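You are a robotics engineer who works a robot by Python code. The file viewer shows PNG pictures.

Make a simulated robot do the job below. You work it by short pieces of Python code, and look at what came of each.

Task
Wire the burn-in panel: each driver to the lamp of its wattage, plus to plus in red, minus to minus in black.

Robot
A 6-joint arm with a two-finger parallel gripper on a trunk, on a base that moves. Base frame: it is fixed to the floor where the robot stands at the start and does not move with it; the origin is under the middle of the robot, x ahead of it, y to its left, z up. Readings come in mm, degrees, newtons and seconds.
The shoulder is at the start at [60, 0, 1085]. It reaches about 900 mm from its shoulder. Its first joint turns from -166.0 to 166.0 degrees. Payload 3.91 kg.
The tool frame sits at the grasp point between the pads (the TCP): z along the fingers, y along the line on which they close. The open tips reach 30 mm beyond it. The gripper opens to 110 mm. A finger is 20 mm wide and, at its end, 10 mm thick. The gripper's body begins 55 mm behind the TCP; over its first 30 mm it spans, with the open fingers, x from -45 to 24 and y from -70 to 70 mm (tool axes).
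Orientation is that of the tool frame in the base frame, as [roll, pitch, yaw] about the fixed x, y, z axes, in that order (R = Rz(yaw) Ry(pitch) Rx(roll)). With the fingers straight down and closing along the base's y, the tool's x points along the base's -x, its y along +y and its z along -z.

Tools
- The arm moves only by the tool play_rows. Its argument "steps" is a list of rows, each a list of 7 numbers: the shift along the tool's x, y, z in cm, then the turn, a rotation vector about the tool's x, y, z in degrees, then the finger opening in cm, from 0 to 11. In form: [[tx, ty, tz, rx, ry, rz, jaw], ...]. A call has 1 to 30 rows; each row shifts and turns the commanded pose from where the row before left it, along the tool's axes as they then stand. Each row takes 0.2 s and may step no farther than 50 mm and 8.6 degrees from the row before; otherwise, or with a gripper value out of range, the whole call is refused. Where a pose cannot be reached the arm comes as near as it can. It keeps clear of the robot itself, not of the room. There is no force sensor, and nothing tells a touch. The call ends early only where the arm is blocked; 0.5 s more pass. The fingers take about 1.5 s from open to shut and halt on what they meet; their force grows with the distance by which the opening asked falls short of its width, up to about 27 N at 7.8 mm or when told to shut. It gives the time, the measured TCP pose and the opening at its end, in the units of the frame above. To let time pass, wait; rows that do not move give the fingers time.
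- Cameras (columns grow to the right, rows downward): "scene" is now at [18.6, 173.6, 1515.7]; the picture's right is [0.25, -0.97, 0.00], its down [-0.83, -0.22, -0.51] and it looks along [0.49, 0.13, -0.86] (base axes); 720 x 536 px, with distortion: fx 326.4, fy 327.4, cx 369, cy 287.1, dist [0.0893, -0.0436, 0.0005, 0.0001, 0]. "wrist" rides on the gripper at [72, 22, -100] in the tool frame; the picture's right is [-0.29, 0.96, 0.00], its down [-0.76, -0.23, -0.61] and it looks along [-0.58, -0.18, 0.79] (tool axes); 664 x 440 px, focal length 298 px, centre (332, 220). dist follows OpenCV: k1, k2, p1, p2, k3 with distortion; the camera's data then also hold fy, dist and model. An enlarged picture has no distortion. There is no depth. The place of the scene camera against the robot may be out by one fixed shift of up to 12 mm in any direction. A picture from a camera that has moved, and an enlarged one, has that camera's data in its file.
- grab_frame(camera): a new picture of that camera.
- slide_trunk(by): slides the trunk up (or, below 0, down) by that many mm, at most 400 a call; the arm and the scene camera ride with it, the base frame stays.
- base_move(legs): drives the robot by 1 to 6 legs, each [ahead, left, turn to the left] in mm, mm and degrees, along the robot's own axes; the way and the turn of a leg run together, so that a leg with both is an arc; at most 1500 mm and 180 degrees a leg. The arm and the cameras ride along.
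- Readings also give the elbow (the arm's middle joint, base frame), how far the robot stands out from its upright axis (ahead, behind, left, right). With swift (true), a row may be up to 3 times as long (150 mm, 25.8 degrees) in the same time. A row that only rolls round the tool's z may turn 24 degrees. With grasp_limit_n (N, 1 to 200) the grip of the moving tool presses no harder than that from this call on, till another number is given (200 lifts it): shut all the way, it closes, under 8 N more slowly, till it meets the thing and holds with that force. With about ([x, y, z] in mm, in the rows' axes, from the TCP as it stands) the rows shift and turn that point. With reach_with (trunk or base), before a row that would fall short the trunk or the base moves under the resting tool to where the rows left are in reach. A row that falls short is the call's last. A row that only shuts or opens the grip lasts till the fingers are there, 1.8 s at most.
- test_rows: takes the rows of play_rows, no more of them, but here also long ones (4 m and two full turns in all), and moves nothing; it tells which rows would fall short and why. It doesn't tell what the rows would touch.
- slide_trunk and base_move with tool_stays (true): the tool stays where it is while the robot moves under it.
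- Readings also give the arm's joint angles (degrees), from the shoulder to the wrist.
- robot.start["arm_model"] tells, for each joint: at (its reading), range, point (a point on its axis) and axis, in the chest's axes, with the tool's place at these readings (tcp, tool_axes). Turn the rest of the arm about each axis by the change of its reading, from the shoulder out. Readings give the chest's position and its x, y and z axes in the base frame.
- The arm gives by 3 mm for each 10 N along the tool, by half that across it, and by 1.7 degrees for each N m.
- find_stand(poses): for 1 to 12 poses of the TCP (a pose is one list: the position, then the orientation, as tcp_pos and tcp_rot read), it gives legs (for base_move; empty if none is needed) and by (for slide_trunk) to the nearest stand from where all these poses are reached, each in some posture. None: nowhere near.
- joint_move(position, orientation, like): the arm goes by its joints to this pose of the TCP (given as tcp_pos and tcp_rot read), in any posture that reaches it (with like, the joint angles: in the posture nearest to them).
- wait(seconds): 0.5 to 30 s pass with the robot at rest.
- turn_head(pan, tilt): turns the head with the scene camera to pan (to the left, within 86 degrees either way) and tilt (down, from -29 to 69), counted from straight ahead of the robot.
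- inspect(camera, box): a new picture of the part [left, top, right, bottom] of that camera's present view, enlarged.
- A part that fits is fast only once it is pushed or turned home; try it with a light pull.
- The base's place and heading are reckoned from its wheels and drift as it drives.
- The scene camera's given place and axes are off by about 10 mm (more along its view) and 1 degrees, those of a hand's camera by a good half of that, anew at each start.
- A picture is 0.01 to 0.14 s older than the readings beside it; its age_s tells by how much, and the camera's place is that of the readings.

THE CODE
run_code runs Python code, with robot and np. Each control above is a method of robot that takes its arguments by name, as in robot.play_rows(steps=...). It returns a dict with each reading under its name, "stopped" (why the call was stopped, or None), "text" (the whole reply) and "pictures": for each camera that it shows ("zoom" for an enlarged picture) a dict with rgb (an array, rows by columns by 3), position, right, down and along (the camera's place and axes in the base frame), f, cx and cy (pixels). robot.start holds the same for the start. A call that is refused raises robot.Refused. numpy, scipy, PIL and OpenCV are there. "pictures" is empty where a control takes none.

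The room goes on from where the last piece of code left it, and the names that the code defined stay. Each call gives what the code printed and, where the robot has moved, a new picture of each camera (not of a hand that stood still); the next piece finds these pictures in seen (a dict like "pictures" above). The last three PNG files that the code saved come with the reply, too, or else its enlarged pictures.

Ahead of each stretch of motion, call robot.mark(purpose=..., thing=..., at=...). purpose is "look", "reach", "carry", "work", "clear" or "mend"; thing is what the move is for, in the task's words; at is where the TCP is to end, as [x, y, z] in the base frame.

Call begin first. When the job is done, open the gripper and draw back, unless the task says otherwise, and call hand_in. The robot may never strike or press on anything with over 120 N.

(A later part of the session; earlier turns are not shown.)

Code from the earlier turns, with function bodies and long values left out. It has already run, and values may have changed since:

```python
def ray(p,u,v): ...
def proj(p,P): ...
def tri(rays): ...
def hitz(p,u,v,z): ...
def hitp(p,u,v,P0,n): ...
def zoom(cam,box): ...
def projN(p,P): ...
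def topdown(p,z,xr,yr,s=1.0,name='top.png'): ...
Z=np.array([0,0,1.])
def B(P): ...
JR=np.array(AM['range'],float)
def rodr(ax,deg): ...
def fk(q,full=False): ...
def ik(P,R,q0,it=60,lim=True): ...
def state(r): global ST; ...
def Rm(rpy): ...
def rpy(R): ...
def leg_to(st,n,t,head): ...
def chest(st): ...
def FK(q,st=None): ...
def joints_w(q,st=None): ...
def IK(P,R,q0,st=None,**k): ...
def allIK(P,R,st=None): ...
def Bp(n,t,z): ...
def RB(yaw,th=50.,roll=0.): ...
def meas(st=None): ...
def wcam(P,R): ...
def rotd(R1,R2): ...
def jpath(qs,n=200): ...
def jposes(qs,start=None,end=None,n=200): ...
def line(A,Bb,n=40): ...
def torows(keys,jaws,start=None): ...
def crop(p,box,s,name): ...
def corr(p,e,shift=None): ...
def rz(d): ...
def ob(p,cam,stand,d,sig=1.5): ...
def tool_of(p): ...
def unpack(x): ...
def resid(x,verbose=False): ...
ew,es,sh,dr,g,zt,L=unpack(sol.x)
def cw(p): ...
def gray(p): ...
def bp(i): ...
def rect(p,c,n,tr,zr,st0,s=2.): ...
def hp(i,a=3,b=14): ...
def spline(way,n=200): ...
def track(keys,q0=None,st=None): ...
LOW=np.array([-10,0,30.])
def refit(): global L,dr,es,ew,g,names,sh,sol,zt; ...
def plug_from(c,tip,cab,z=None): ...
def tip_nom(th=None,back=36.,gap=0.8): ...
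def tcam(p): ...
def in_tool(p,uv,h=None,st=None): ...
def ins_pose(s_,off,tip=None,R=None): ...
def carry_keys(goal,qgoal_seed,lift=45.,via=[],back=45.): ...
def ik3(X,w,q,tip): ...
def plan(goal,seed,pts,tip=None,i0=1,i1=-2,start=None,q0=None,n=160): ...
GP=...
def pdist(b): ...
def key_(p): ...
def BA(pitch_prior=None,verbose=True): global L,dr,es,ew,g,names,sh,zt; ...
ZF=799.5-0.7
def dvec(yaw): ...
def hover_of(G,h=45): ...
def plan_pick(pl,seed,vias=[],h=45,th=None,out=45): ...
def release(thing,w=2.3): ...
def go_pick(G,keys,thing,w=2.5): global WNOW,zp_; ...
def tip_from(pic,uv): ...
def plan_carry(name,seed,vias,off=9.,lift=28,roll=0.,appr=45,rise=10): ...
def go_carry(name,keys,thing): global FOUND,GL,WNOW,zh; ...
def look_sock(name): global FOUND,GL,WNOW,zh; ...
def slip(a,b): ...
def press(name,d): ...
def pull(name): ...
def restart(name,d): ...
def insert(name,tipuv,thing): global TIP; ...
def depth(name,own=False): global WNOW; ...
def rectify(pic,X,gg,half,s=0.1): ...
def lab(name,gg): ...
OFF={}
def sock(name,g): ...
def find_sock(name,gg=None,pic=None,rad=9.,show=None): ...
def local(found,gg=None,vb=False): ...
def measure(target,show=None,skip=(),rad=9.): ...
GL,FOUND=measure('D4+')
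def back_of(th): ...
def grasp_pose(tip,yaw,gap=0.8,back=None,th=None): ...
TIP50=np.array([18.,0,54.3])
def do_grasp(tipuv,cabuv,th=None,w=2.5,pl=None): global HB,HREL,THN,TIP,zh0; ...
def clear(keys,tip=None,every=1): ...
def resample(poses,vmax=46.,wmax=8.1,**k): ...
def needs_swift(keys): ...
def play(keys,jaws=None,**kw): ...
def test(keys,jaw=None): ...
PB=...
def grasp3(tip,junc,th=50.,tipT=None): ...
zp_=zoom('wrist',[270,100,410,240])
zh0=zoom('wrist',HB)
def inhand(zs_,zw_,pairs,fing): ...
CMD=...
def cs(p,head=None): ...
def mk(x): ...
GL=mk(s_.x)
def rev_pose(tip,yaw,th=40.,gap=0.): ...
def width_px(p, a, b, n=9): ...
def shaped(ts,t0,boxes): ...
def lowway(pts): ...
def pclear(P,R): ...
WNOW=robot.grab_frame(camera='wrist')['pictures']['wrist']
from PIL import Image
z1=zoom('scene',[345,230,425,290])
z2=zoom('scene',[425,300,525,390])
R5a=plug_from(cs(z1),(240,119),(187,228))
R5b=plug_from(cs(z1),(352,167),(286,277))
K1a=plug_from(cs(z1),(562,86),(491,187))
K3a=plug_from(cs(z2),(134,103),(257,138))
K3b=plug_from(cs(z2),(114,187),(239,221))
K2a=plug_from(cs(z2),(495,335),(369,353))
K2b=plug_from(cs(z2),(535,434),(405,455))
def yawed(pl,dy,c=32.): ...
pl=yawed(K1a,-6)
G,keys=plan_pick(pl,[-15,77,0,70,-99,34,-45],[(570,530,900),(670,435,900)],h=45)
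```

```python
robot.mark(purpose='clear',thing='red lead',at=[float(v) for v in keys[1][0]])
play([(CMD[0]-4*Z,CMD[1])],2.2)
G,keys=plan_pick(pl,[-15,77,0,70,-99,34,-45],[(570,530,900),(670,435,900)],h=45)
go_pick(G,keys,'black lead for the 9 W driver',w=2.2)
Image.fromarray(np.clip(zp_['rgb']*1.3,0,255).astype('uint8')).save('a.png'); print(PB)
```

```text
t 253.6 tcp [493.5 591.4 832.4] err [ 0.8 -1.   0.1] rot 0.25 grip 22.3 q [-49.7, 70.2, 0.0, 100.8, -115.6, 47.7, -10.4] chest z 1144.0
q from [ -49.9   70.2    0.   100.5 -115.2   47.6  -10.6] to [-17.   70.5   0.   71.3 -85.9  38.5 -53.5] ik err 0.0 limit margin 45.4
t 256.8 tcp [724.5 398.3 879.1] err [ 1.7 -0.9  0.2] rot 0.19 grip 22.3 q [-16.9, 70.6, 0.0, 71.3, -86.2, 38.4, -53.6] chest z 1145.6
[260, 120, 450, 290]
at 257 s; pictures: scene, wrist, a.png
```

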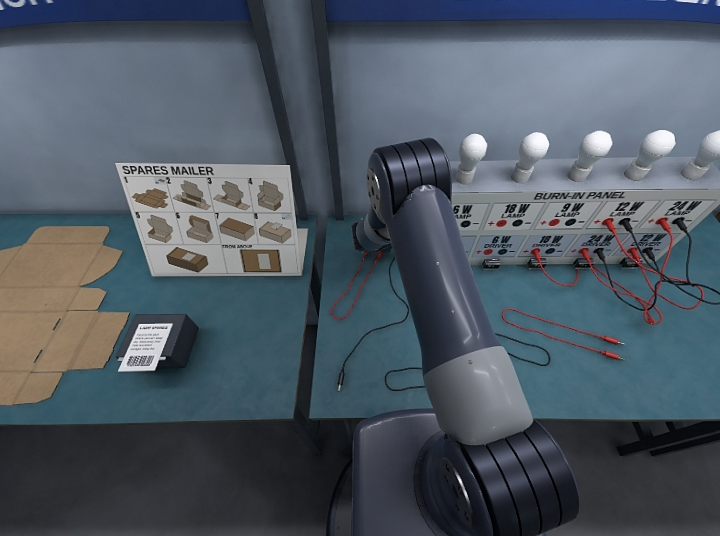

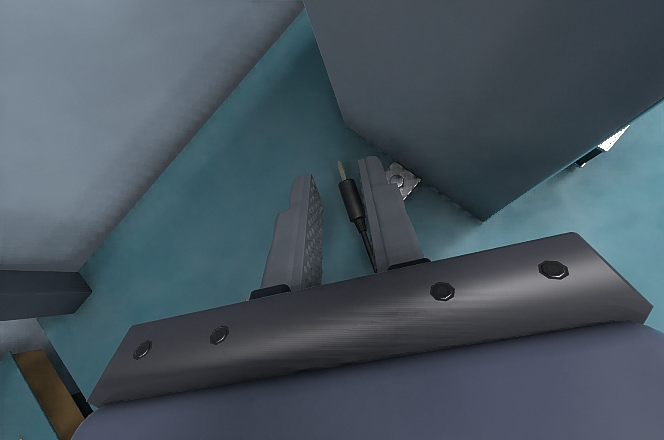

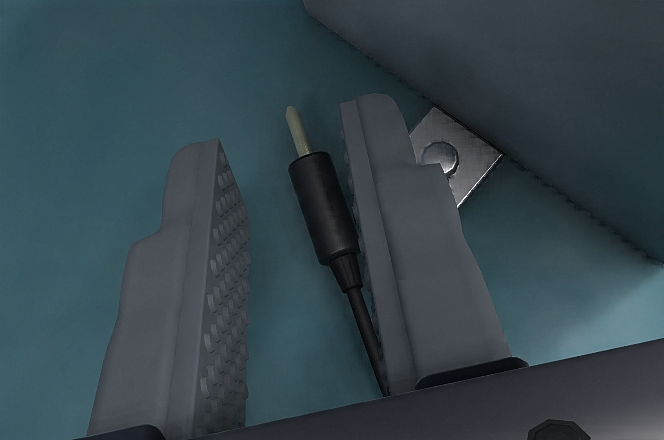

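```python
pl0=plug_from(cw(zp_),(289,106),(352,289))
for uv in [(435,105),(501,154),(458,205),(439,160)]:
    print(uv,B(hitz(cw(zp_),*uv,ZF+2.5)))
pl=yawed(pl0,-4); G=grasp_pose(*pl,gap=0)
for y in (11,21):
    for x in (-10,10): print(y,x,B(G[0]+G[1]@np.array([x,y,30.])))
print(pclear(*G).min())
```

```text
plug tip [773.9 365.9 805.8] yaw -30.9 len 54.3
(435, 105) [743.5 340.8 801.3]
(501, 154) [721.2 341.3 801.3]
(458, 205) [721.1 358.9 801.3]
(439, 160) [732.8 352.2 801.3]
11 -10 [737.2 375.4 800.3]
11 10 [747.7 368.1 815.6]
21 -10 [731.5 367.2 800.3]
21 10 [742.  359.9 815.6]
12.0
at 257 s; pictures: none, as the robot has not moved
```

```python
do_grasp(None,None,w=2.2,pl=pl)
Image.fromarray(zh0['rgb']).save('a.png')
keys=plan_carry('D1-',[4,65,0,102,-157,44,-43],[(715,395,868),(645,385,890),(605,315,885)],roll=-29)
clear(keys,None,2); print(test(keys,0.0))
```

```text
t 258.2 tcp [732.1 394.4 827.5] err [2.2 0.5 0.3] rot 0.38 grip 22.3 q [-15.9, 77.7, 0.0, 67.0, -91.9, 36.7, -49.3] chest z 1145.6
t 258.7 tcp [731.2 393.1 826.4] err [ 1.3 -0.9 -0.8] rot 0.52 grip 11.1 q [-15.7, 77.6, 0.0, 67.3, -92.6, 36.3, -49.1] chest z 1145.6
axis rel. TCP [-19.7 -20.9 -21.2]
q from [-16.   77.7   0.   67.4 -92.8  36.5 -48.1] to [   4.4   64.7    0.   104.1 -159.    45.3  -40.6] ik err 0.0 limit margin 2.3
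tip [773. 364. 823.] tilt 50 hand: over bench 17, from panel 12 | arm axis: panel 109 plugs 434 [-92.  37. -50.]
tip [748. 382. 856.] tilt 53 hand: over bench 45, from panel 29 | arm axis: panel 131 plugs 450 [-100.   38.  -49.]
tip [695. 394. 876.] tilt 54 hand: over bench 61, from panel 38 | arm axis: panel 166 plugs 460 [-113.   41.  -47.]
tip [635. 379. 890.] tilt 54 hand: over bench 73, from panel 65 | arm axis: panel 202 plugs 450 [-128.   44.  -44.]
tip [605. 314. 885.] tilt 53 hand: over bench 68, from panel 91 | arm axis: panel 211 plugs 401 [-144.   48.  -41.]
tip [617. 242. 871.] tilt 55 hand: over bench 53, from panel 79 | arm axis: panel 202 plugs 332 [-159.   51.  -38.]
tip [657. 240. 860.] tilt 56 hand: over bench 42, from panel 39 | arm axis: panel 162 plugs 307 [-160.   46.  -40.]
tip [665. 240. 859.] tilt 56 hand: over bench 40, from panel 31 | arm axis: panel 155 plugs 304 [-159.   45.  -41.]
every row is in reach
at 259 s; pictures: scene, wrist, a.png
```

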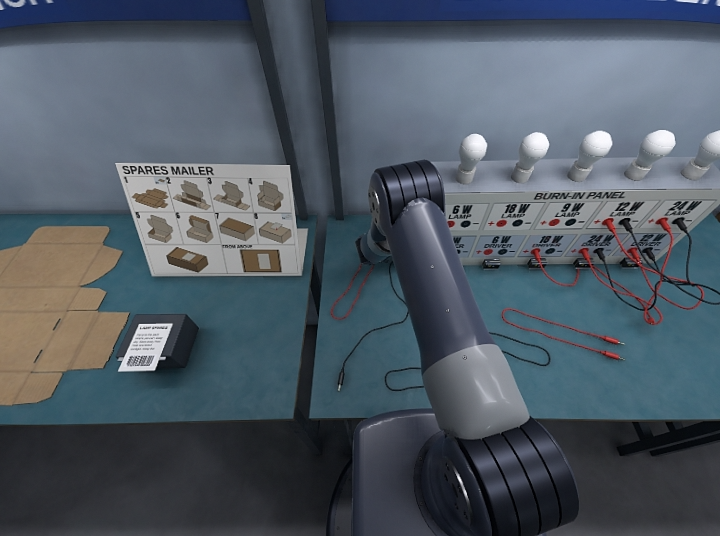

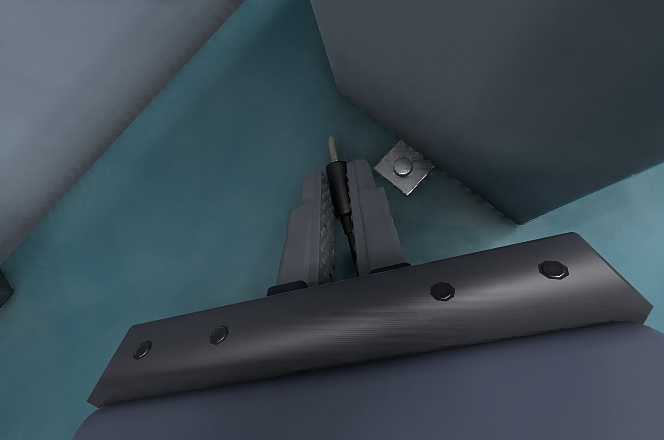

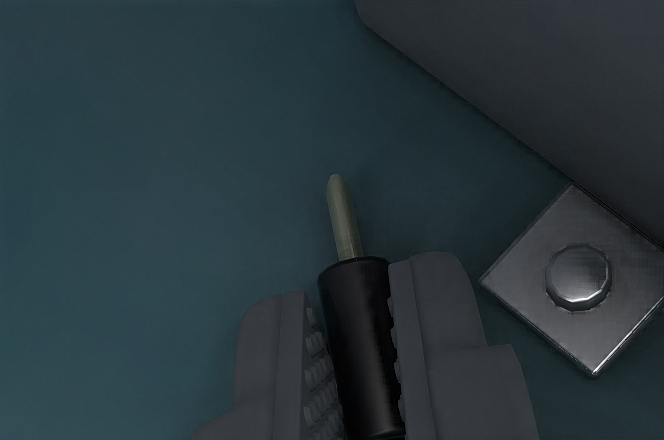

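```python
go_carry('D1-',keys,'black lead to the 9 W driver minus'); print(FOUND.keys())
```

```text
t 262.0 tcp [613.5 249.1 876.9] err [ 1.3 -0.7 -0.3] rot 0.30 grip 11.1 q [4.7, 64.4, 0.0, 103.9, -158.8, 44.5, -41.1] chest z 1144.5
{'D1+': [-0.2, -0.0], 'D1-': [0.7, 0.1], 'D1p': [-0.7, -0.5], 'D1m': [2.6, -0.2], 'D1a': [-0.6, -0.1], 'D1b': [1.5, 0.1], 'D2+': [-1.0, 0.1], 'D2-': [-1.3, 0.2], 'D2p': [2.0, 0.0], 'D2a': [1.5, 0.1]}
fit px 3.1 [670.4   0.9  -0.1 861.4]
expected tip px [329.1 166. ] socket px [311.4 119.4]
dict_keys(['D1+', 'D1-', 'D1p', 'D1m', 'D1a', 'D1b', 'D2+', 'D2-', 'D2p', 'D2a'])
at 262 s; pictures: scene, wrist, a.png
```

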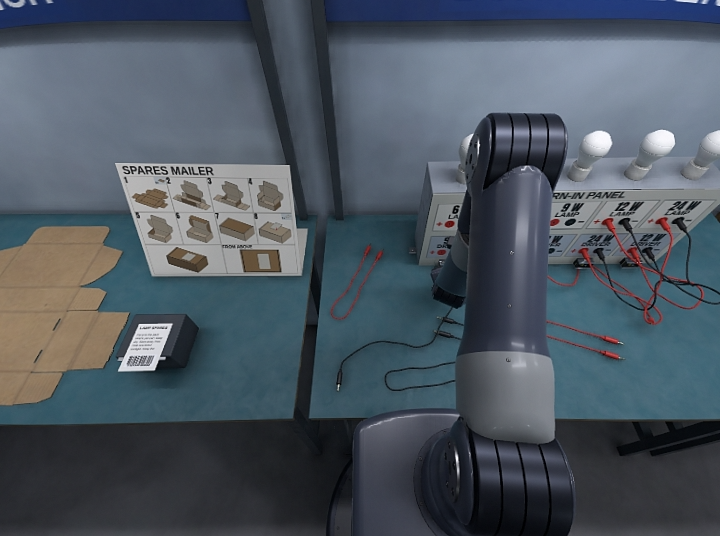

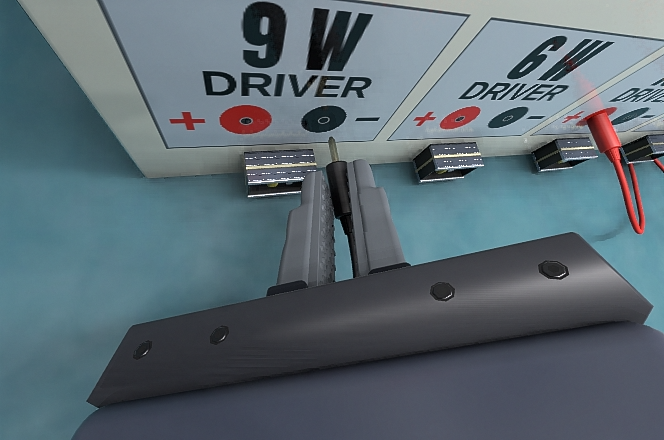

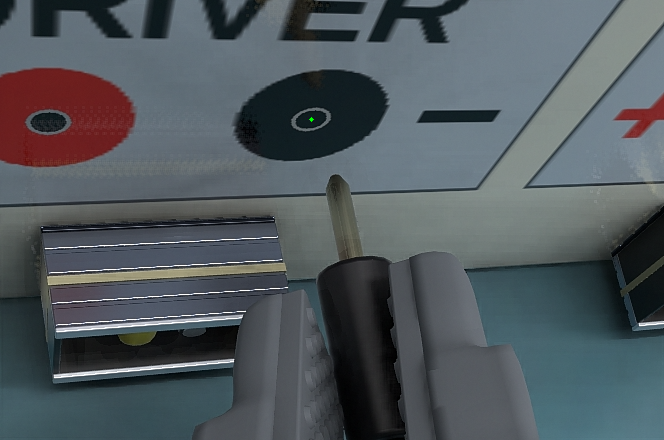

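```python
print(OFF, ew)
gl,e=local({k:v for k,v in FOUND.items() if k[2] in '+-'},GL,True); print(gl,e)
print(B(sock('D1-',GL)),B(sock('D1-',gl)))
```

```text
{'p': array([45.9,  0.4]), 'm': array([-46.5,   0.5]), 'a': array([ 59.4, -23.5]), 'b': array([-60.7, -23.8])} [-6.5  0.5 -5.2  0.2  0.6  0.5]
{'D1+': [-0.5, -0.1], 'D1-': [1.0, -0.0], 'D2+': [-0.1, 0.0], 'D2-': [-0.2, 0.1]}
[670.3   1.   -0.1 130.6  40.2 861.6 972.6] 1.1819541909953273
[670.8 242.  861.4] [670.7 242.1 861.6]
at 262 s; pictures: none, as the robot has not moved
```

```python
za=zoom('wrist',[110,130,260,230]); zb=zoom('wrist',[350,110,560,200])
Image.fromarray(za['rgb']).save('a.png'); Image.fromarray(zb['rgb']).save('b.png')
for n_ in (670.5,672,673.5):
    print(n_,[proj(cw(za),Bp(n_,t_,800.3)).round(1) for t_ in (340,300)],[proj(cw(zb),Bp(n_,t_,800.3)).round(1) for t_ in (200,170,95)])
print(B(cw(za)['position']))
```

```text
670.5 [array([169.3, 223.4]), array([473.1, 203. ])] [array([ 17.9, 257.5]), array([126.3, 250.2]), array([362.5, 234.4])]
672 [array([168.7, 213.5]), array([472. , 193.8])] [array([ 16.6, 251.9]), array([124.9, 244.8]), array([360.9, 229.5])]
673.5 [array([168.1, 203.7]), array([470.9, 184.7])] [array([ 15.2, 246.3]), array([123.4, 239.5]), array([359.3, 224.7])]
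[582.4 295.6 994. ]
at 262 s; pictures: a.png, b.png
```

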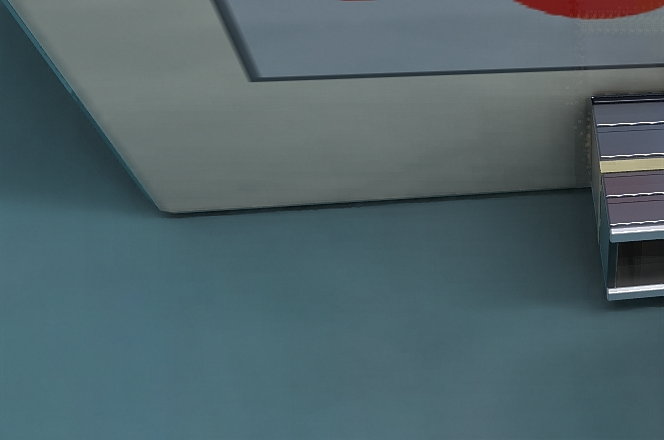

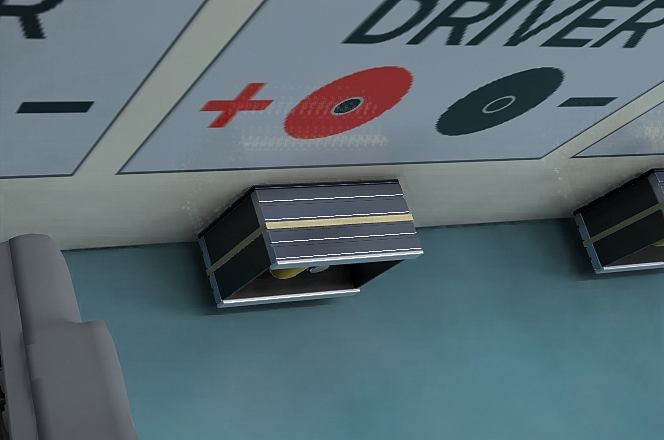

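```python
insert('D1-',(335,176),'black lead in the 9 W driver minus')
```

```text
TIP [16.7  0.6 51.9] err [-8.4 -3.1 -3. ]
t 263.4 tcp [618.3 253.  879.8] err [ 0.7  0.1 -0.3] rot 0.30 grip 11.0 q [3.9, 64.1, 0.0, 103.2, -157.6, 43.6, -41.9] chest z 1144.5
near [-2.9  1.  -0.2] 10
t 264.5 tcp [625.9 251.8 879.9] err [ 0.8 -0.2 -0.4] rot 0.18 grip 11.0 q [4.1, 64.3, 0.0, 101.9, -157.6, 42.8, -42.3] chest z 1144.6
started [3.9 0.  0.5] 9 slip (0, 0, 0.98)
t 265.5 tcp [638.5 251.6 880.4] err [-5.5 -0.4  0.1] rot 0.29 grip 11.0 q [3.9, 64.6, 0.0, 99.2, -156.0, 40.4, -44.0] chest z 1143.8
pressed [17.1 -0.   0.4] 9 slip (-5, -25, 0.98)
t 266.1 tcp [638.4 251.5 880.1] err [ 2.  -0.5 -0.2] rot 0.28 grip 11.0 q [4.0, 64.7, 0.0, 99.7, -156.8, 41.3, -43.4] chest z 1143.8
pulled [17.  -0.   0.8] 9 slip (-5, -25, 0.98)
HOLDS
at 266 s; pictures: scene, wrist, a.png, b.png
```

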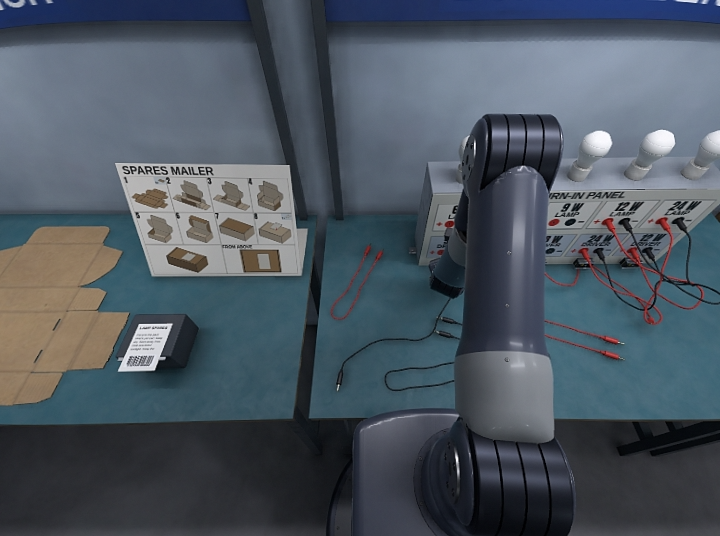

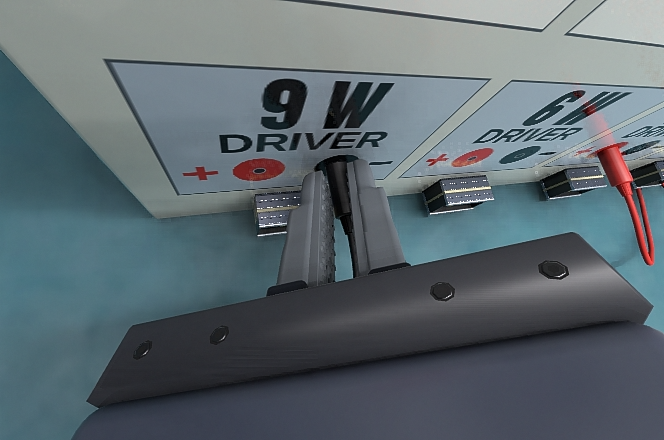

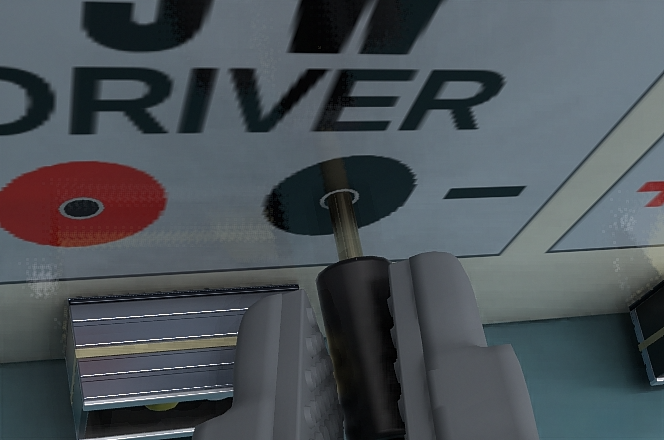

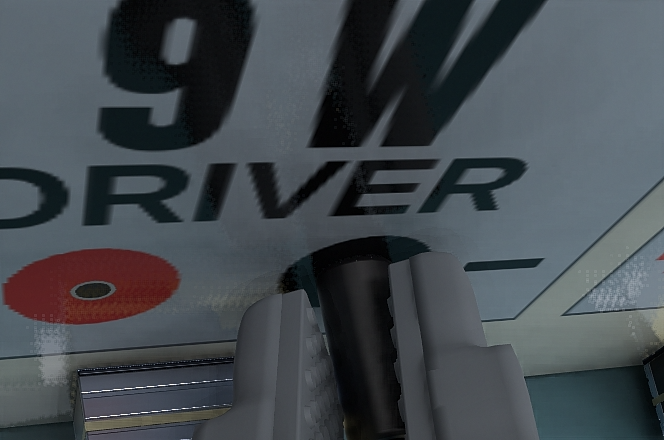

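```python
z1=zoom('scene',[345,230,425,290]); Image.fromarray(z1['rgb']).save('a.png')
G,keys=plan_pick(R5b,[-23,75,0,75,-101,36,-39],[(612,330,900),(645,425,895)],h=45)
clear(keys,LOW,2); print(test(keys,2.3))
```

```text
q from [   3.7   64.5    0.   100.1 -156.4   41.4  -43.3] to [-24.2  67.5   0.   80.1 -96.4  36.6 -44. ] ik err 0.0 limit margin 7.3
tip [638. 241. 866.] tilt 56 hand: over bench 53, from panel 22 | arm axis: panel 145 plugs 147 [-157.   43.  -43.]
tip [613. 292. 895.] tilt 55 hand: over bench 83, from panel 45 | arm axis: panel 168 plugs 204 [-144.   43.  -43.]
tip [619. 370. 899.] tilt 54 hand: over bench 90, from panel 45 | arm axis: panel 179 plugs 252 [-126.   41.  -44.]
tip [653. 434. 893.] tilt 52 hand: over bench 89, from panel 69 | arm axis: panel 189 plugs 287 [-107.   38.  -45.]
tip [692. 463. 875.] tilt 50 hand: over bench 74, from panel 92 | arm axis: panel 189 plugs 297 [-95.  37. -46.]
tip [697. 461. 852.] tilt 50 hand: over bench 52, from panel 89 | arm axis: panel 185 plugs 286 [-96.  37. -44.]
every row is in reach
at 266 s; pictures: scene, wrist, a.png
```

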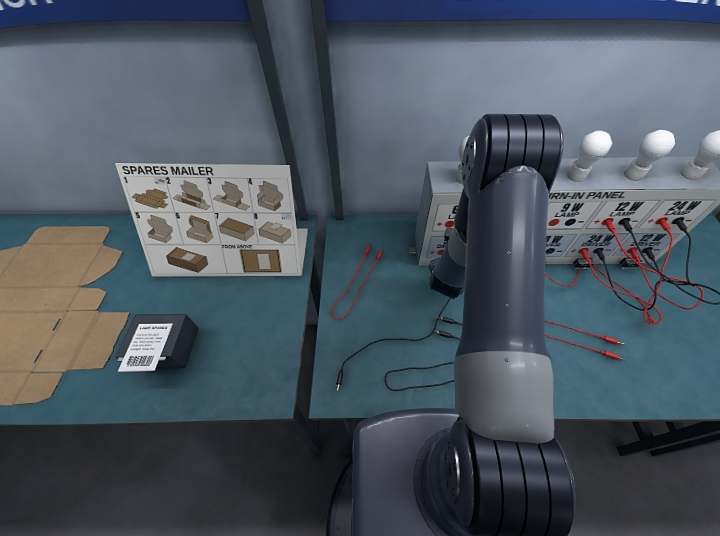

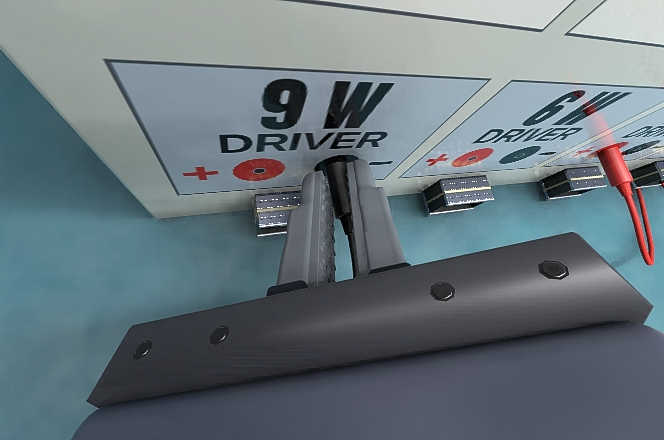

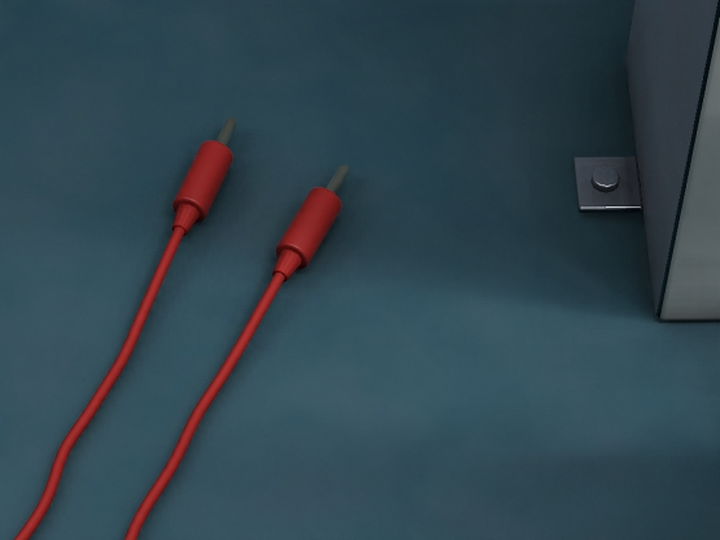

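```python
R5b=plug_from(cs(z1),(346,167),(280,278))
release('black lead in the 9 W driver minus')
G,keys=plan_pick(R5b,[-23,75,0,75,-101,36,-39],[(612,330,900),(645,425,895)],h=45)
go_pick(G,keys,'red lead for the 9 W driver',w=2.4)
Image.fromarray(zp_['rgb']).save('a.png')
```

```text
plug tip [735.8 442.8 805.8] yaw -26.1 len 54.5
t 266.8 tcp [638.4 252.  878.7] err [ 0.6  0.  -1.6] rot 0.33 grip 23.0 q [3.9, 64.9, 0.0, 99.5, -156.8, 41.4, -43.4] chest z 1143.8
q from [   3.7   64.5    0.    99.7 -156.3   41.1  -43.4] to [-24.3  67.5   0.   80.  -96.5  36.5 -44.1] ik err 0.0 limit margin 7.4
t 270.0 tcp [682.7 469.1 879.4] err [ 0.7 -0.1  0.5] rot 0.43 grip 23.0 q [-24.0, 67.5, 0.0, 80.4, -97.6, 36.4, -43.4] chest z 1144.4
at 270 s; pictures: scene, wrist, a.png
```

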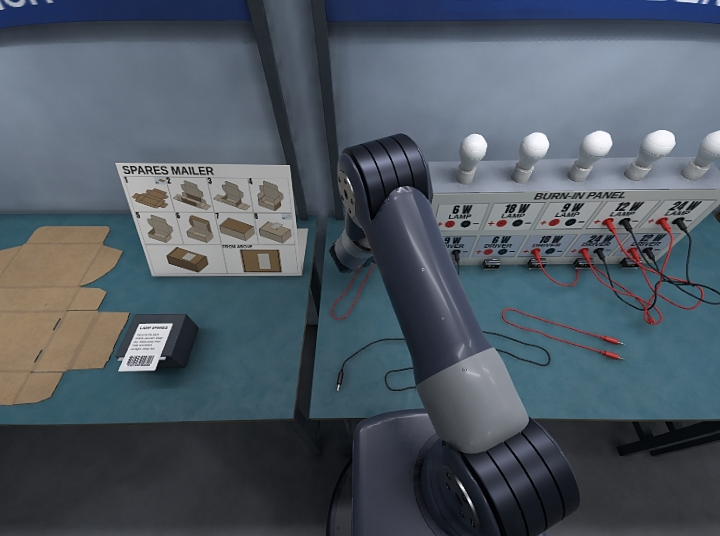

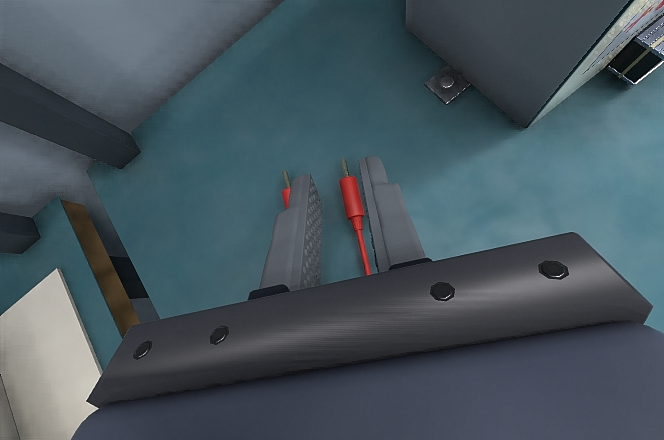

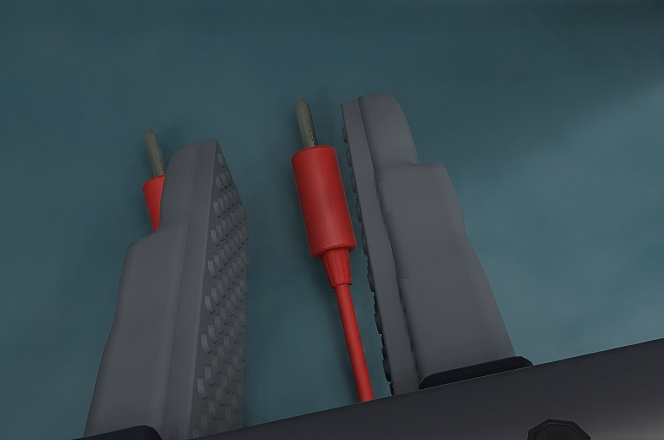

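```python
do_grasp((301,98),(342,285),w=2.4)
Image.fromarray(zh0['rgb']).save('a.png')
keys=plan_carry('D1+',[1,63,0,103,-158,42,-36],[(680,425,870),(622,370,884)],roll=-24)
clear(keys,None,2); print(test(keys,0.0))
```

```text
plug tip [737.5 442.6 805.8] yaw -26.2 len 54.0
t 271.3 tcp [691.7 465.1 827.2] err [ 0.9 -0.4 -0. ] rot 0.39 grip 23.0 q [-23.2, 75.3, 0.0, 74.9, -101.5, 36.4, -39.4] chest z 1144.4
t 272.1 tcp [691.5 465.8 827.7] err [0.7 0.3 0.5] rot 0.43 grip 10.8 q [-23.3, 75.3, 0.0, 74.8, -101.2, 36.4, -39.6] chest z 1144.4
axis rel. TCP [-21.  -21.5 -21.2]
q from [ -23.2   75.2    0.    75.  -101.1   36.4  -39.4] to [  -0.2   62.9    0.   105.6 -157.2   43.3  -35.6] ik err 0.0 limit margin 4.6
tip [738. 442. 822.] tilt 50 hand: over bench 16, from panel 83 | arm axis: panel 179 plugs 273 [-100.   36.  -41.]
tip [709. 435. 859.] tilt 52 hand: over bench 49, from panel 78 | arm axis: panel 185 plugs 274 [-109.   38.  -41.]
tip [654. 410. 877.] tilt 53 hand: over bench 64, from panel 67 | arm axis: panel 201 plugs 269 [-124.   42.  -38.]
tip [620. 354. 883.] tilt 53 hand: over bench 68, from panel 77 | arm axis: panel 205 plugs 245 [-141.   45.  -35.]
tip [617. 283. 873.] tilt 54 hand: over bench 56, from panel 79 | arm axis: panel 202 plugs 204 [-158.   49.  -33.]
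tip [655. 282. 863.] tilt 54 hand: over bench 46, from panel 41 | arm axis: panel 165 plugs 171 [-158.   44.  -35.]
tip [662. 282. 861.] tilt 54 hand: over bench 45, from panel 34 | arm axis: panel 158 plugs 165 [-157.   43.  -36.]
every row is in reach
at 272 s; pictures: scene, wrist, a.png
```

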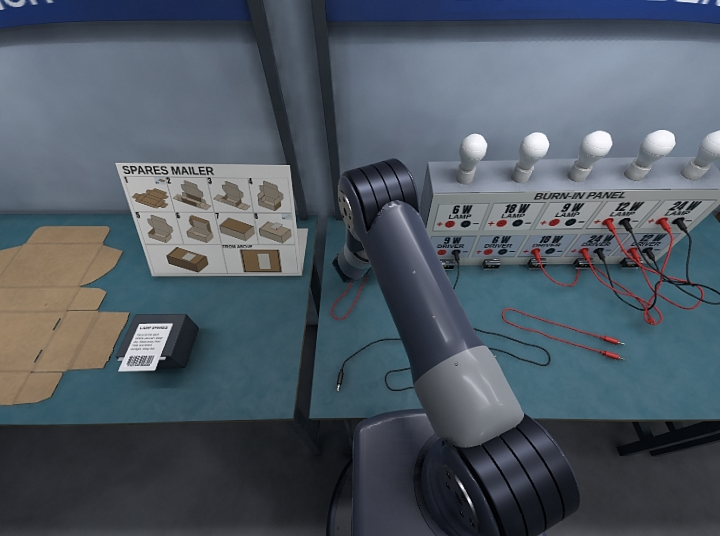

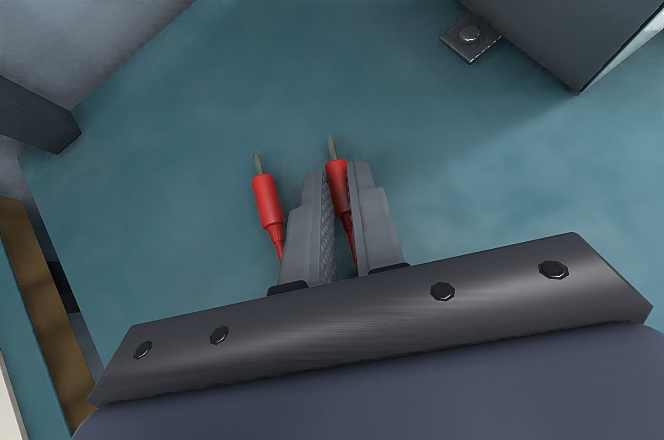

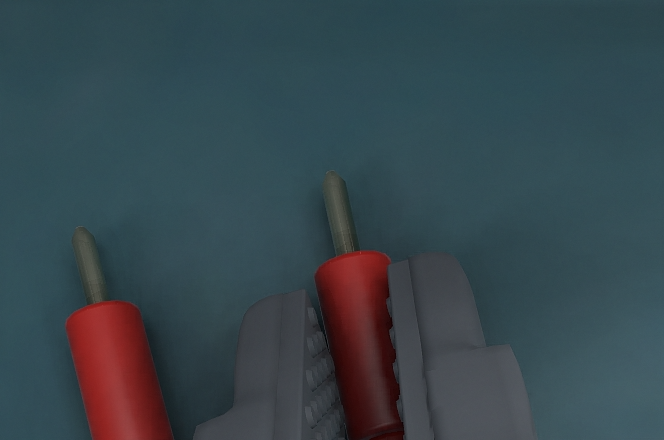

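```python
go_carry('D1+',keys,'red lead to the 9 W driver plus'); print(FOUND.keys())
```

```text
t 275.1 tcp [610.3 290.3 880.1] err [ 0.9 -0.7 -0.7] rot 0.42 grip 10.8 q [-0.3, 62.9, 0.0, 105.3, -156.8, 43.1, -36.2] chest z 1144.4
{'D1+': [-0.3, 0.0], 'D1p': [-0.1, -0.3], 'D1m': [2.8, -0.3], 'D1a': [-0.6, 0.0], 'D1b': [1.5, 0.2], 'D2+': [-0.2, -0.1], 'D2-': [-1.6, 0.3], 'D2p': [2.4, -0.0], 'D2a': [1.3, 0.2]}
fit px 3.4 [670.8   0.8  -0.1 862.3]
expected tip px [330.  167.9] socket px [321.1 113.6]
dict_keys(['D1+', 'D1p', 'D1m', 'D1a', 'D1b', 'D2+', 'D2-', 'D2p', 'D2a'])
at 275 s; pictures: scene, wrist, a.png
```

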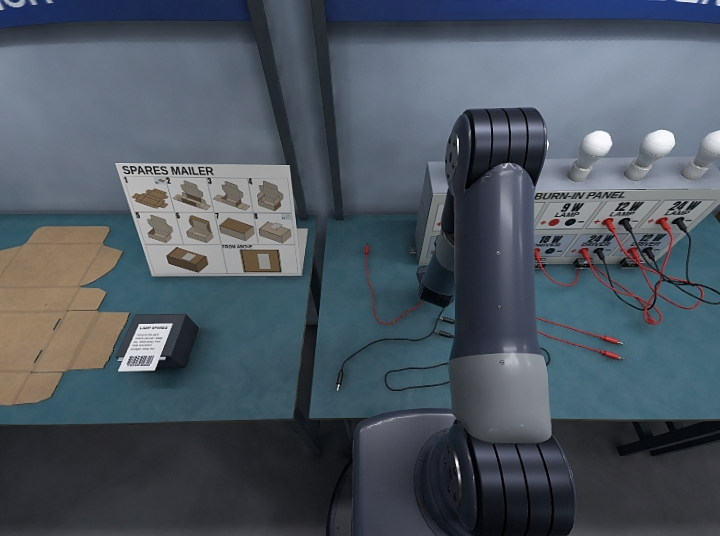

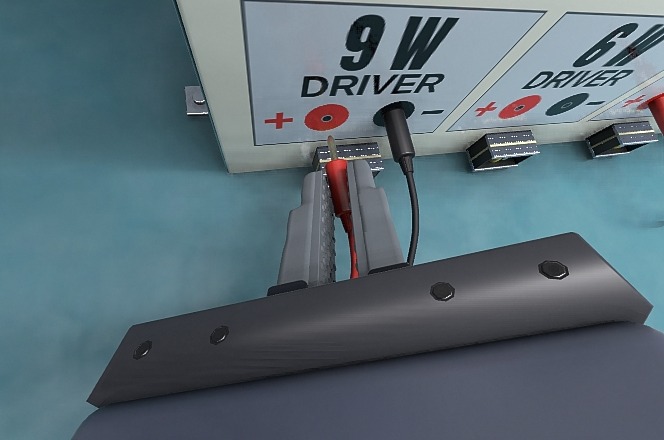

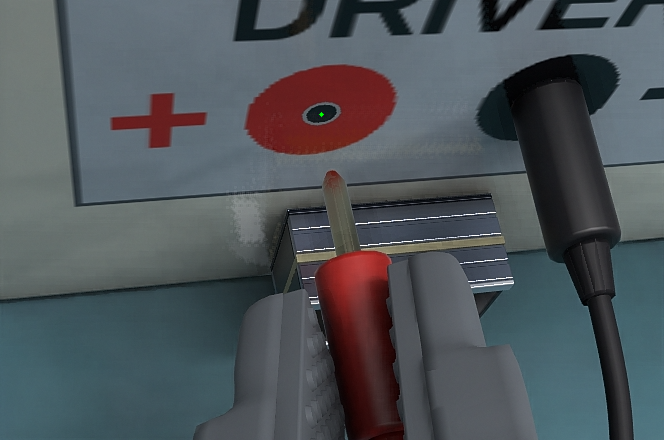

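```python
insert('D1+',(331,171),'red lead in the 9 W driver plus')
```

```text
TIP [17.1  0.1 53.4] err [-9.8  0.1 -1. ]
t 275.8 tcp [616.5 289.9 881.1] err [ 0.3 -1.  -0.8] rot 0.32 grip 10.8 q [-0.2, 62.9, 0.0, 104.1, -156.3, 41.9, -36.9] chest z 1144.4
near [-2.7 -0.5  0.4] 9
t 276.9 tcp [623.7 289.4 880.9] err [ 0.3 -1.8 -0.7] rot 0.35 grip 10.8 q [-0.5, 63.1, 0.0, 102.8, -155.3, 40.9, -37.8] chest z 1145.0
started [ 4.2 -0.1 -0.4] 7 slip (0, 0, 0.99)
t 278.1 tcp [637.7 290.9 881.9] err [-4.7 -0.3  0.3] rot 0.79 grip 10.8 q [-0.4, 63.4, 0.0, 99.9, -153.5, 38.1, -39.9] chest z 1144.8
pressed [17.6 -0.3 -0.3] 8 slip (0, 0, 0.99)
t 278.8 tcp [637.5 290.8 881.5] err [ 2.  -0.5 -0.1] rot 0.36 grip 10.8 q [-0.3, 63.4, 0.0, 100.4, -154.5, 39.0, -39.1] chest z 1144.7
pulled [17.5 -0.2 -0. ] 8 slip (0, 0, 0.99)
HOLDS
at 279 s; pictures: scene, wrist, a.png, b.png
```

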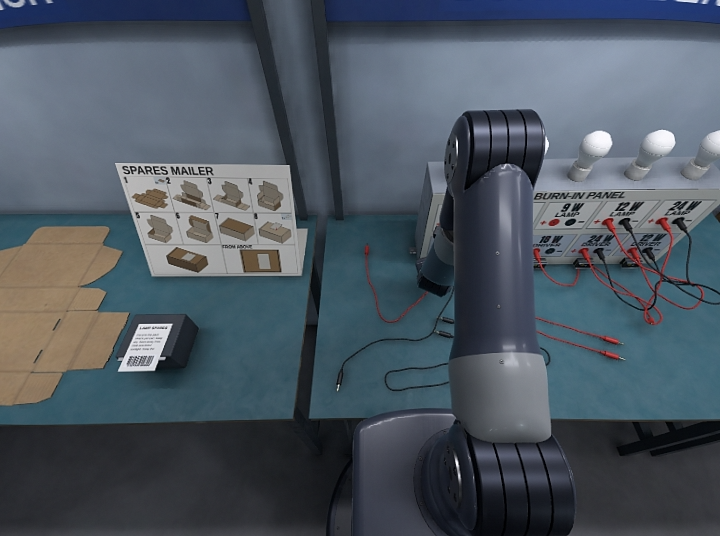

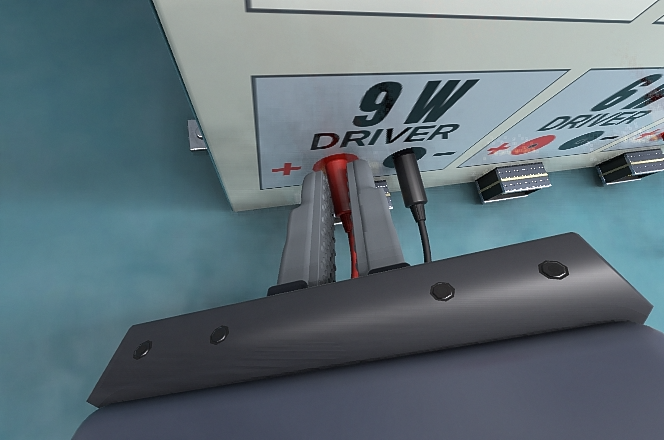

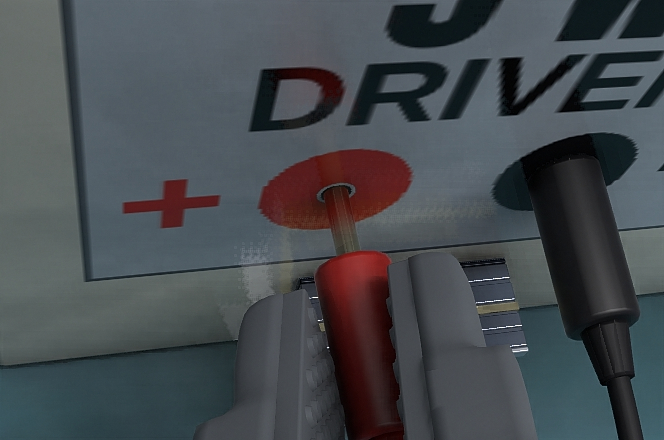

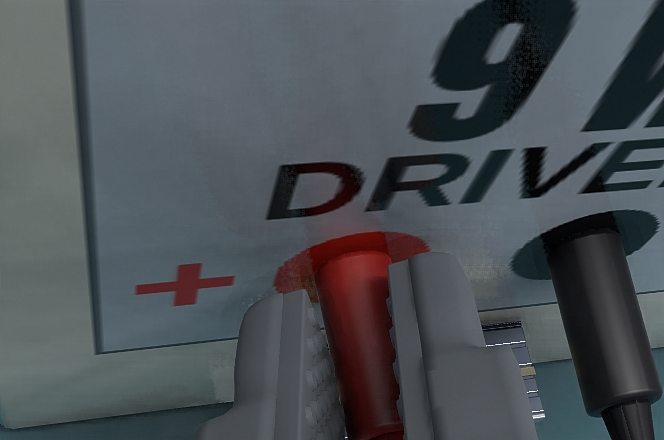

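```python
z2=zoom('scene',[400,290,480,350]); Image.fromarray(np.clip(z2['rgb']*1.2,0,255).astype('uint8')).save('a.png')
z3=zoom('scene',[530,290,650,380]); Image.fromarray(z3['rgb']).save('b.png')
```

```text
at 279 s; pictures: a.png, b.png
```

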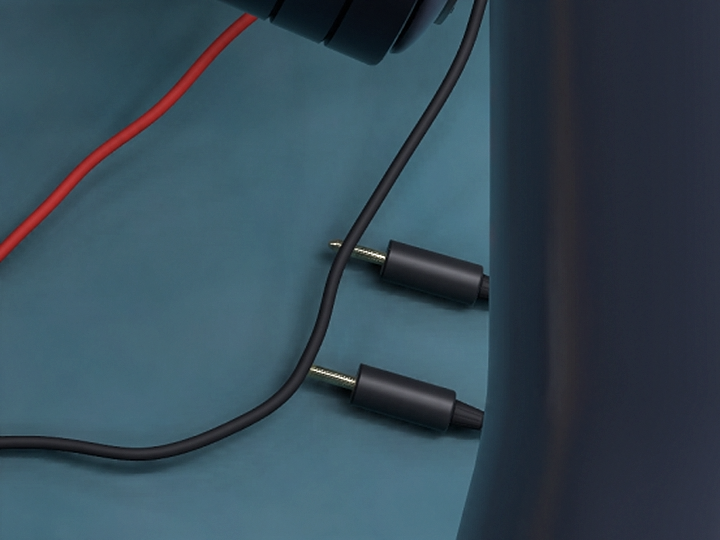

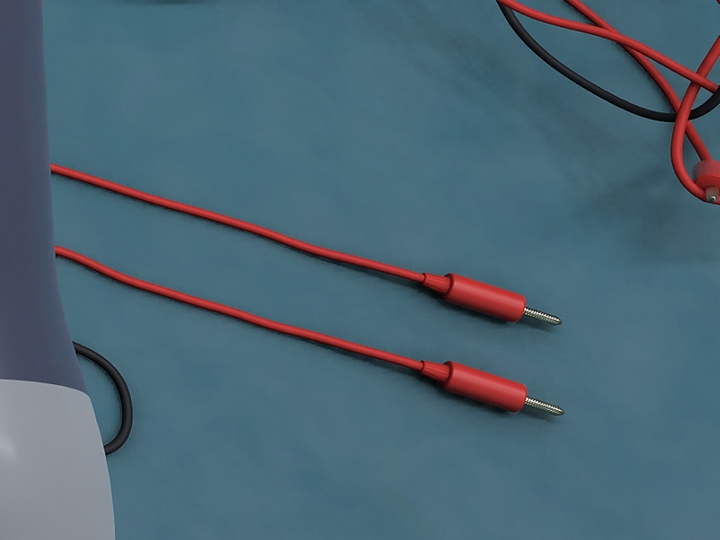

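```python
R1a=plug_from(cs(z3),(562,322),(422,279)); R1b=plug_from(cs(z3),(564,412),(421,367))
for k,pl in dict(R1a=R1a,R1b=R1b).items():
    G=grasp_pose(*pl); print(k,[q[[0,1,3,4,5,6]].round().tolist() for q in allIK(*G)], 'wrist',B(G[0]-205*G[1][:,2]).round())
```

```text
plug tip [ 412.9 -144.   805.8] yaw -111.9 len 54.7
plug tip [ 373.2 -127.5  805.8] yaw -111.8 len 54.4
R1a [[37.0, 75.0, 75.0, -79.0, 49.0, -39.0], [37.0, 75.0, 75.0, 101.0, -49.0, 141.0]] wrist [491.  50. 960.]
R1b [[38.0, 73.0, 84.0, -86.0, 47.0, -31.0], [38.0, 73.0, 84.0, 94.0, -47.0, 149.0]] wrist [451.  67. 960.]
at 279 s; pictures: none, as the robot has not moved
```

```python
G,keys=plan_pick(R1a,[37,75,0,75,-79,49,-39],[(560,190,915),(470,0,905)],h=45)
clear(keys,LOW,2); print(test(keys,2.3))
```

```text
q from [  -0.6   63.5    0.   100.7 -154.8   39.5  -38.4] to [ 36.1  67.8   0.   79.5 -75.7  50.  -43.1] ik err 0.0 limit margin 9.2
tip [639. 287. 868.] tilt 54 hand: over bench 56, from panel 21 | arm axis: panel 145 plugs 150 [-154.   41.  -38.]
tip [592. 266. 901.] tilt 54 hand: over bench 90, from panel 64 | arm axis: panel 185 plugs 198 [-145.   43.  -38.]
tip [565. 201. 915.] tilt 55 hand: over bench 104, from panel 84 | arm axis: panel 196 plugs 210 [-134.   44.  -39.]
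tip [537. 145. 914.] tilt 55 hand: over bench 105, from panel 107 | arm axis: panel 202 plugs 214 [-123.   45.  -40.]
tip [511.  91. 912.] tilt 55 hand: over bench 104, from panel 115 | arm axis: panel 204 plugs 217 [-112.   47.  -41.]
tip [488.  40. 909.] tilt 55 hand: over bench 102, from panel 120 | arm axis: panel 203 plugs 227 [-102.   48.  -42.]
tip [467.  -8. 904.] tilt 54 hand: over bench 99, from panel 129 | arm axis: panel 199 plugs 226 [-92.  49. -43.]
tip [446. -61. 894.] tilt 53 hand: over bench 92, from panel 143 | arm axis: panel 187 plugs 206 [-84.  50. -44.]
tip [431. -98. 876.] tilt 50 hand: over bench 75, from panel 136 | arm axis: panel 178 plugs 192 [-75.  51. -45.]
tip [ 429. -104.  852.] tilt 50 hand: over bench 52, from panel 138 | arm axis: panel 179 plugs 184 [-76.  50. -43.]
every row is in reach
at 279 s; pictures: scene, wrist
```

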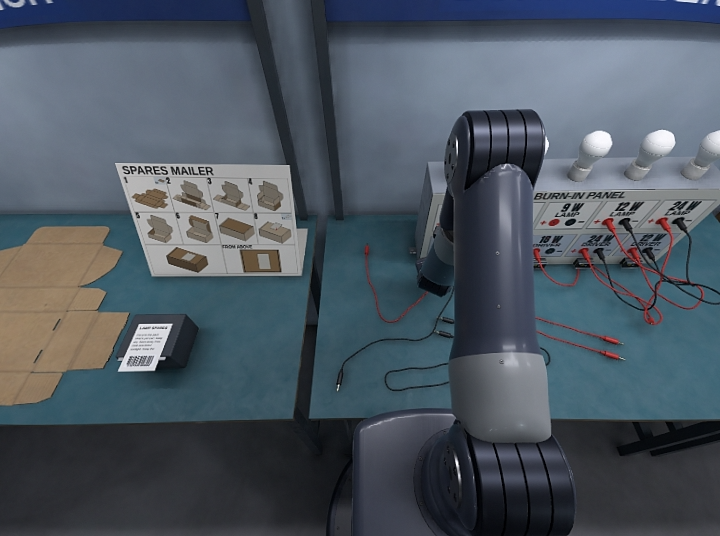

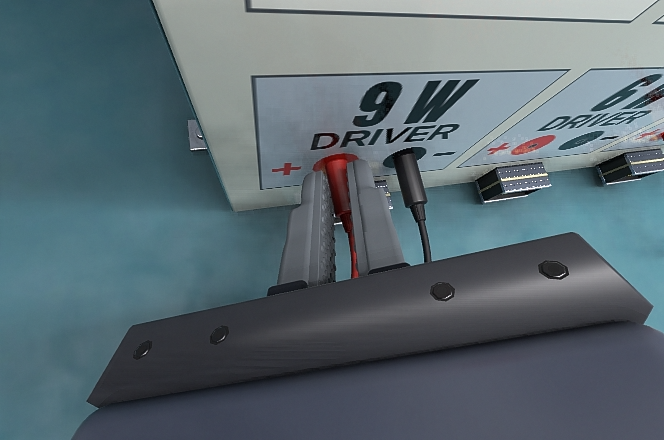

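```python
release('red lead in the 9 W driver plus')
G,keys=plan_pick(R1a,[37,75,0,75,-79,49,-39],[(560,190,915),(470,0,905)],h=45)
go_pick(G,keys,'red lead for the 6 W driver',w=2.4)
Image.fromarray(zp_['rgb']).save('a.png')
```

```text
t 279.5 tcp [638.2 291.  881.9] err [ 1.2 -0.3  0.3] rot 0.25 grip 22.7 q [-0.2, 63.4, 0.0, 100.3, -155.0, 38.6, -38.5] chest z 1144.7
q from [  -0.6   63.6    0.   100.4 -154.6   39.2  -38.5] to [ 36.1  67.9   0.   79.4 -75.6  50.  -43.2] ik err 0.0 limit margin 9.4
t 284.4 tcp [439.2 -88.9 879.5] err [ 4.  -0.6  0.6] rot 0.21 grip 23.7 q [36.1, 67.9, 0.0, 78.8, -75.1, 50.0, -43.9] chest z 1143.3
at 284 s; pictures: scene, wrist, a.png
```

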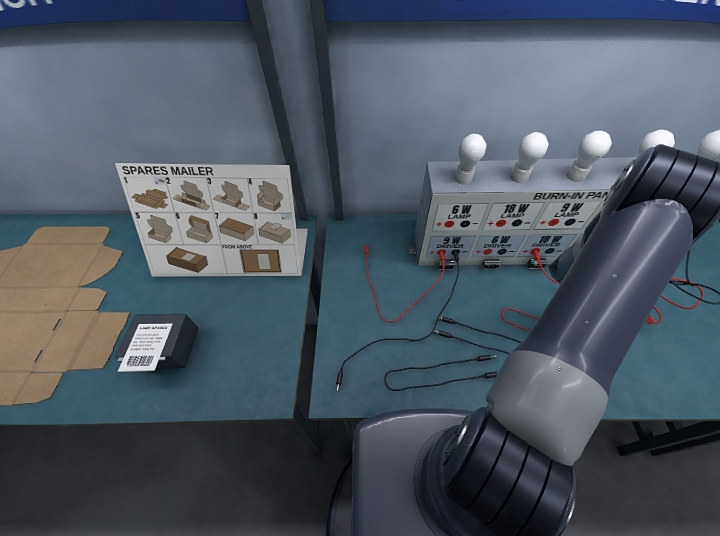

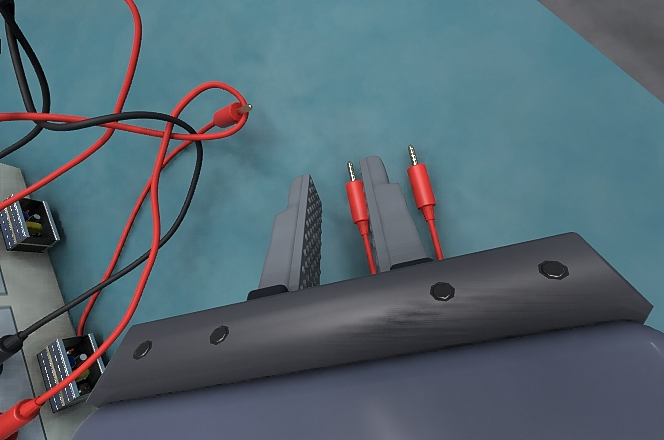

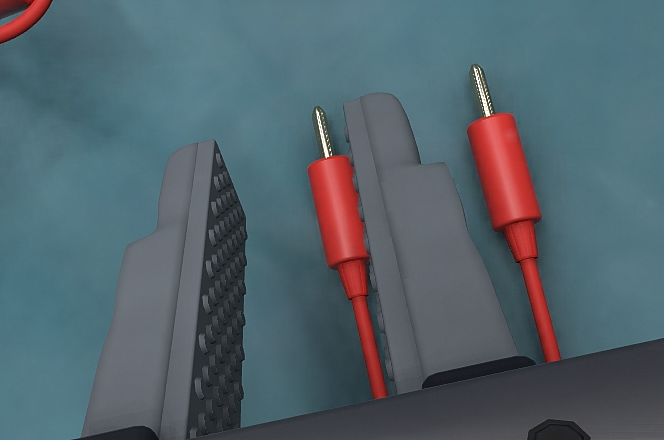

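```python
def sync(k=0.85,z=0.0):
    global CMD
    e=meas()[0]-CMD[0]; e=np.r_[k*e[:2],z*e[2]]; CMD[0]=CMD[0]+e; print('sync',B(e))
sync()
WT1=WNOW; zT1=zoom('wrist',[120,50,300,190]); Image.fromarray(zT1['rgb']).save('b.png')
do_grasp((317,106),(357,295),w=2.4)
Image.fromarray(zh0['rgb']).save('a.png')
WT2=robot.grab_frame(camera='wrist')['pictures']['wrist']
keys=plan_carry('D2+',[28,63,0,95,-43,-32,-161],[(450,-80,880),(540,60,900)],roll=0)
clear(keys,None,2); print(test(keys,0.0))
```

```text
sync [ 3.4 -0.5  0. ]
plug tip [ 414.9 -142.9  805.8] yaw -112.9 len 53.8
t 285.7 tcp [434.3 -95.5 828. ] err [-0.9 -0.4  0.8] rot 0.34 grip 23.7 q [36.7, 75.4, 0.0, 74.3, -77.3, 49.5, -40.2] chest z 1143.3
t 286.5 tcp [434.1 -96.  828.4] err [-1.1 -0.9  1.2] rot 0.30 grip 10.7 q [36.8, 75.3, 0.0, 74.3, -77.3, 49.5, -40.3] chest z 1143.3
axis rel. TCP [-21.7 -22.6 -21.2]
q from [ 36.6  75.4   0.   74.2 -77.1  49.8 -40.1] to [  28.5   61.9    0.    97.6  -41.8  -33.1 -162.3] ik err 0.0 limit margin 5.5
tip [ 415. -143.  822.] tilt 50 hand: over bench 17, from panel 135 | arm axis: panel 177 plugs 166 [-76.  50. -41.]
tip [ 422. -129.  856.] tilt 44 hand: over bench 53, from panel 151 | arm axis: panel 194 plugs 197 [-73.  43. -53.]
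tip [442. -94. 875.] tilt 37 hand: over bench 77, from panel 153 | arm axis: panel 211 plugs 220 [-69.  34. -65.]
tip [462. -60. 885.] tilt 31 hand: over bench 90, from panel 148 | arm axis: panel 225 plugs 242 [-66.  24. -79.]
tip [483. -25. 892.] tilt 28 hand: over bench 100, from panel 145 | arm axis: panel 231 plugs 260 [-62.  15. -93.]
tip [506.  11. 897.] tilt 28 hand: over bench 104, from panel 145 | arm axis: panel 235 plugs 269 [ -58.    5. -106.]
tip [531.  47. 900.] tilt 32 hand: over bench 103, from panel 141 | arm axis: panel 235 plugs 272 [ -54.   -5. -121.]
tip [556.  86. 897.] tilt 36 hand: over bench 98, from panel 124 | arm axis: panel 230 plugs 267 [ -50.  -15. -135.]
tip [582. 128. 886.] tilt 42 hand: over bench 83, from panel 107 | arm axis: panel 221 plugs 247 [ -46.  -26. -150.]
tip [614. 151. 873.] tilt 49 hand: over bench 68, from panel 81 | arm axis: panel 204 plugs 214 [ -42.  -37. -165.]
tip [655. 151. 864.] tilt 50 hand: over bench 58, from panel 41 | arm axis: panel 165 plugs 180 [ -42.  -34. -163.]
tip [662. 151. 862.] tilt 50 hand: over bench 57, from panel 34 | arm axis: panel 158 plugs 175 [ -42.  -33. -162.]
every row is in reach
at 287 s; pictures: scene, wrist, b.png, a.png
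```

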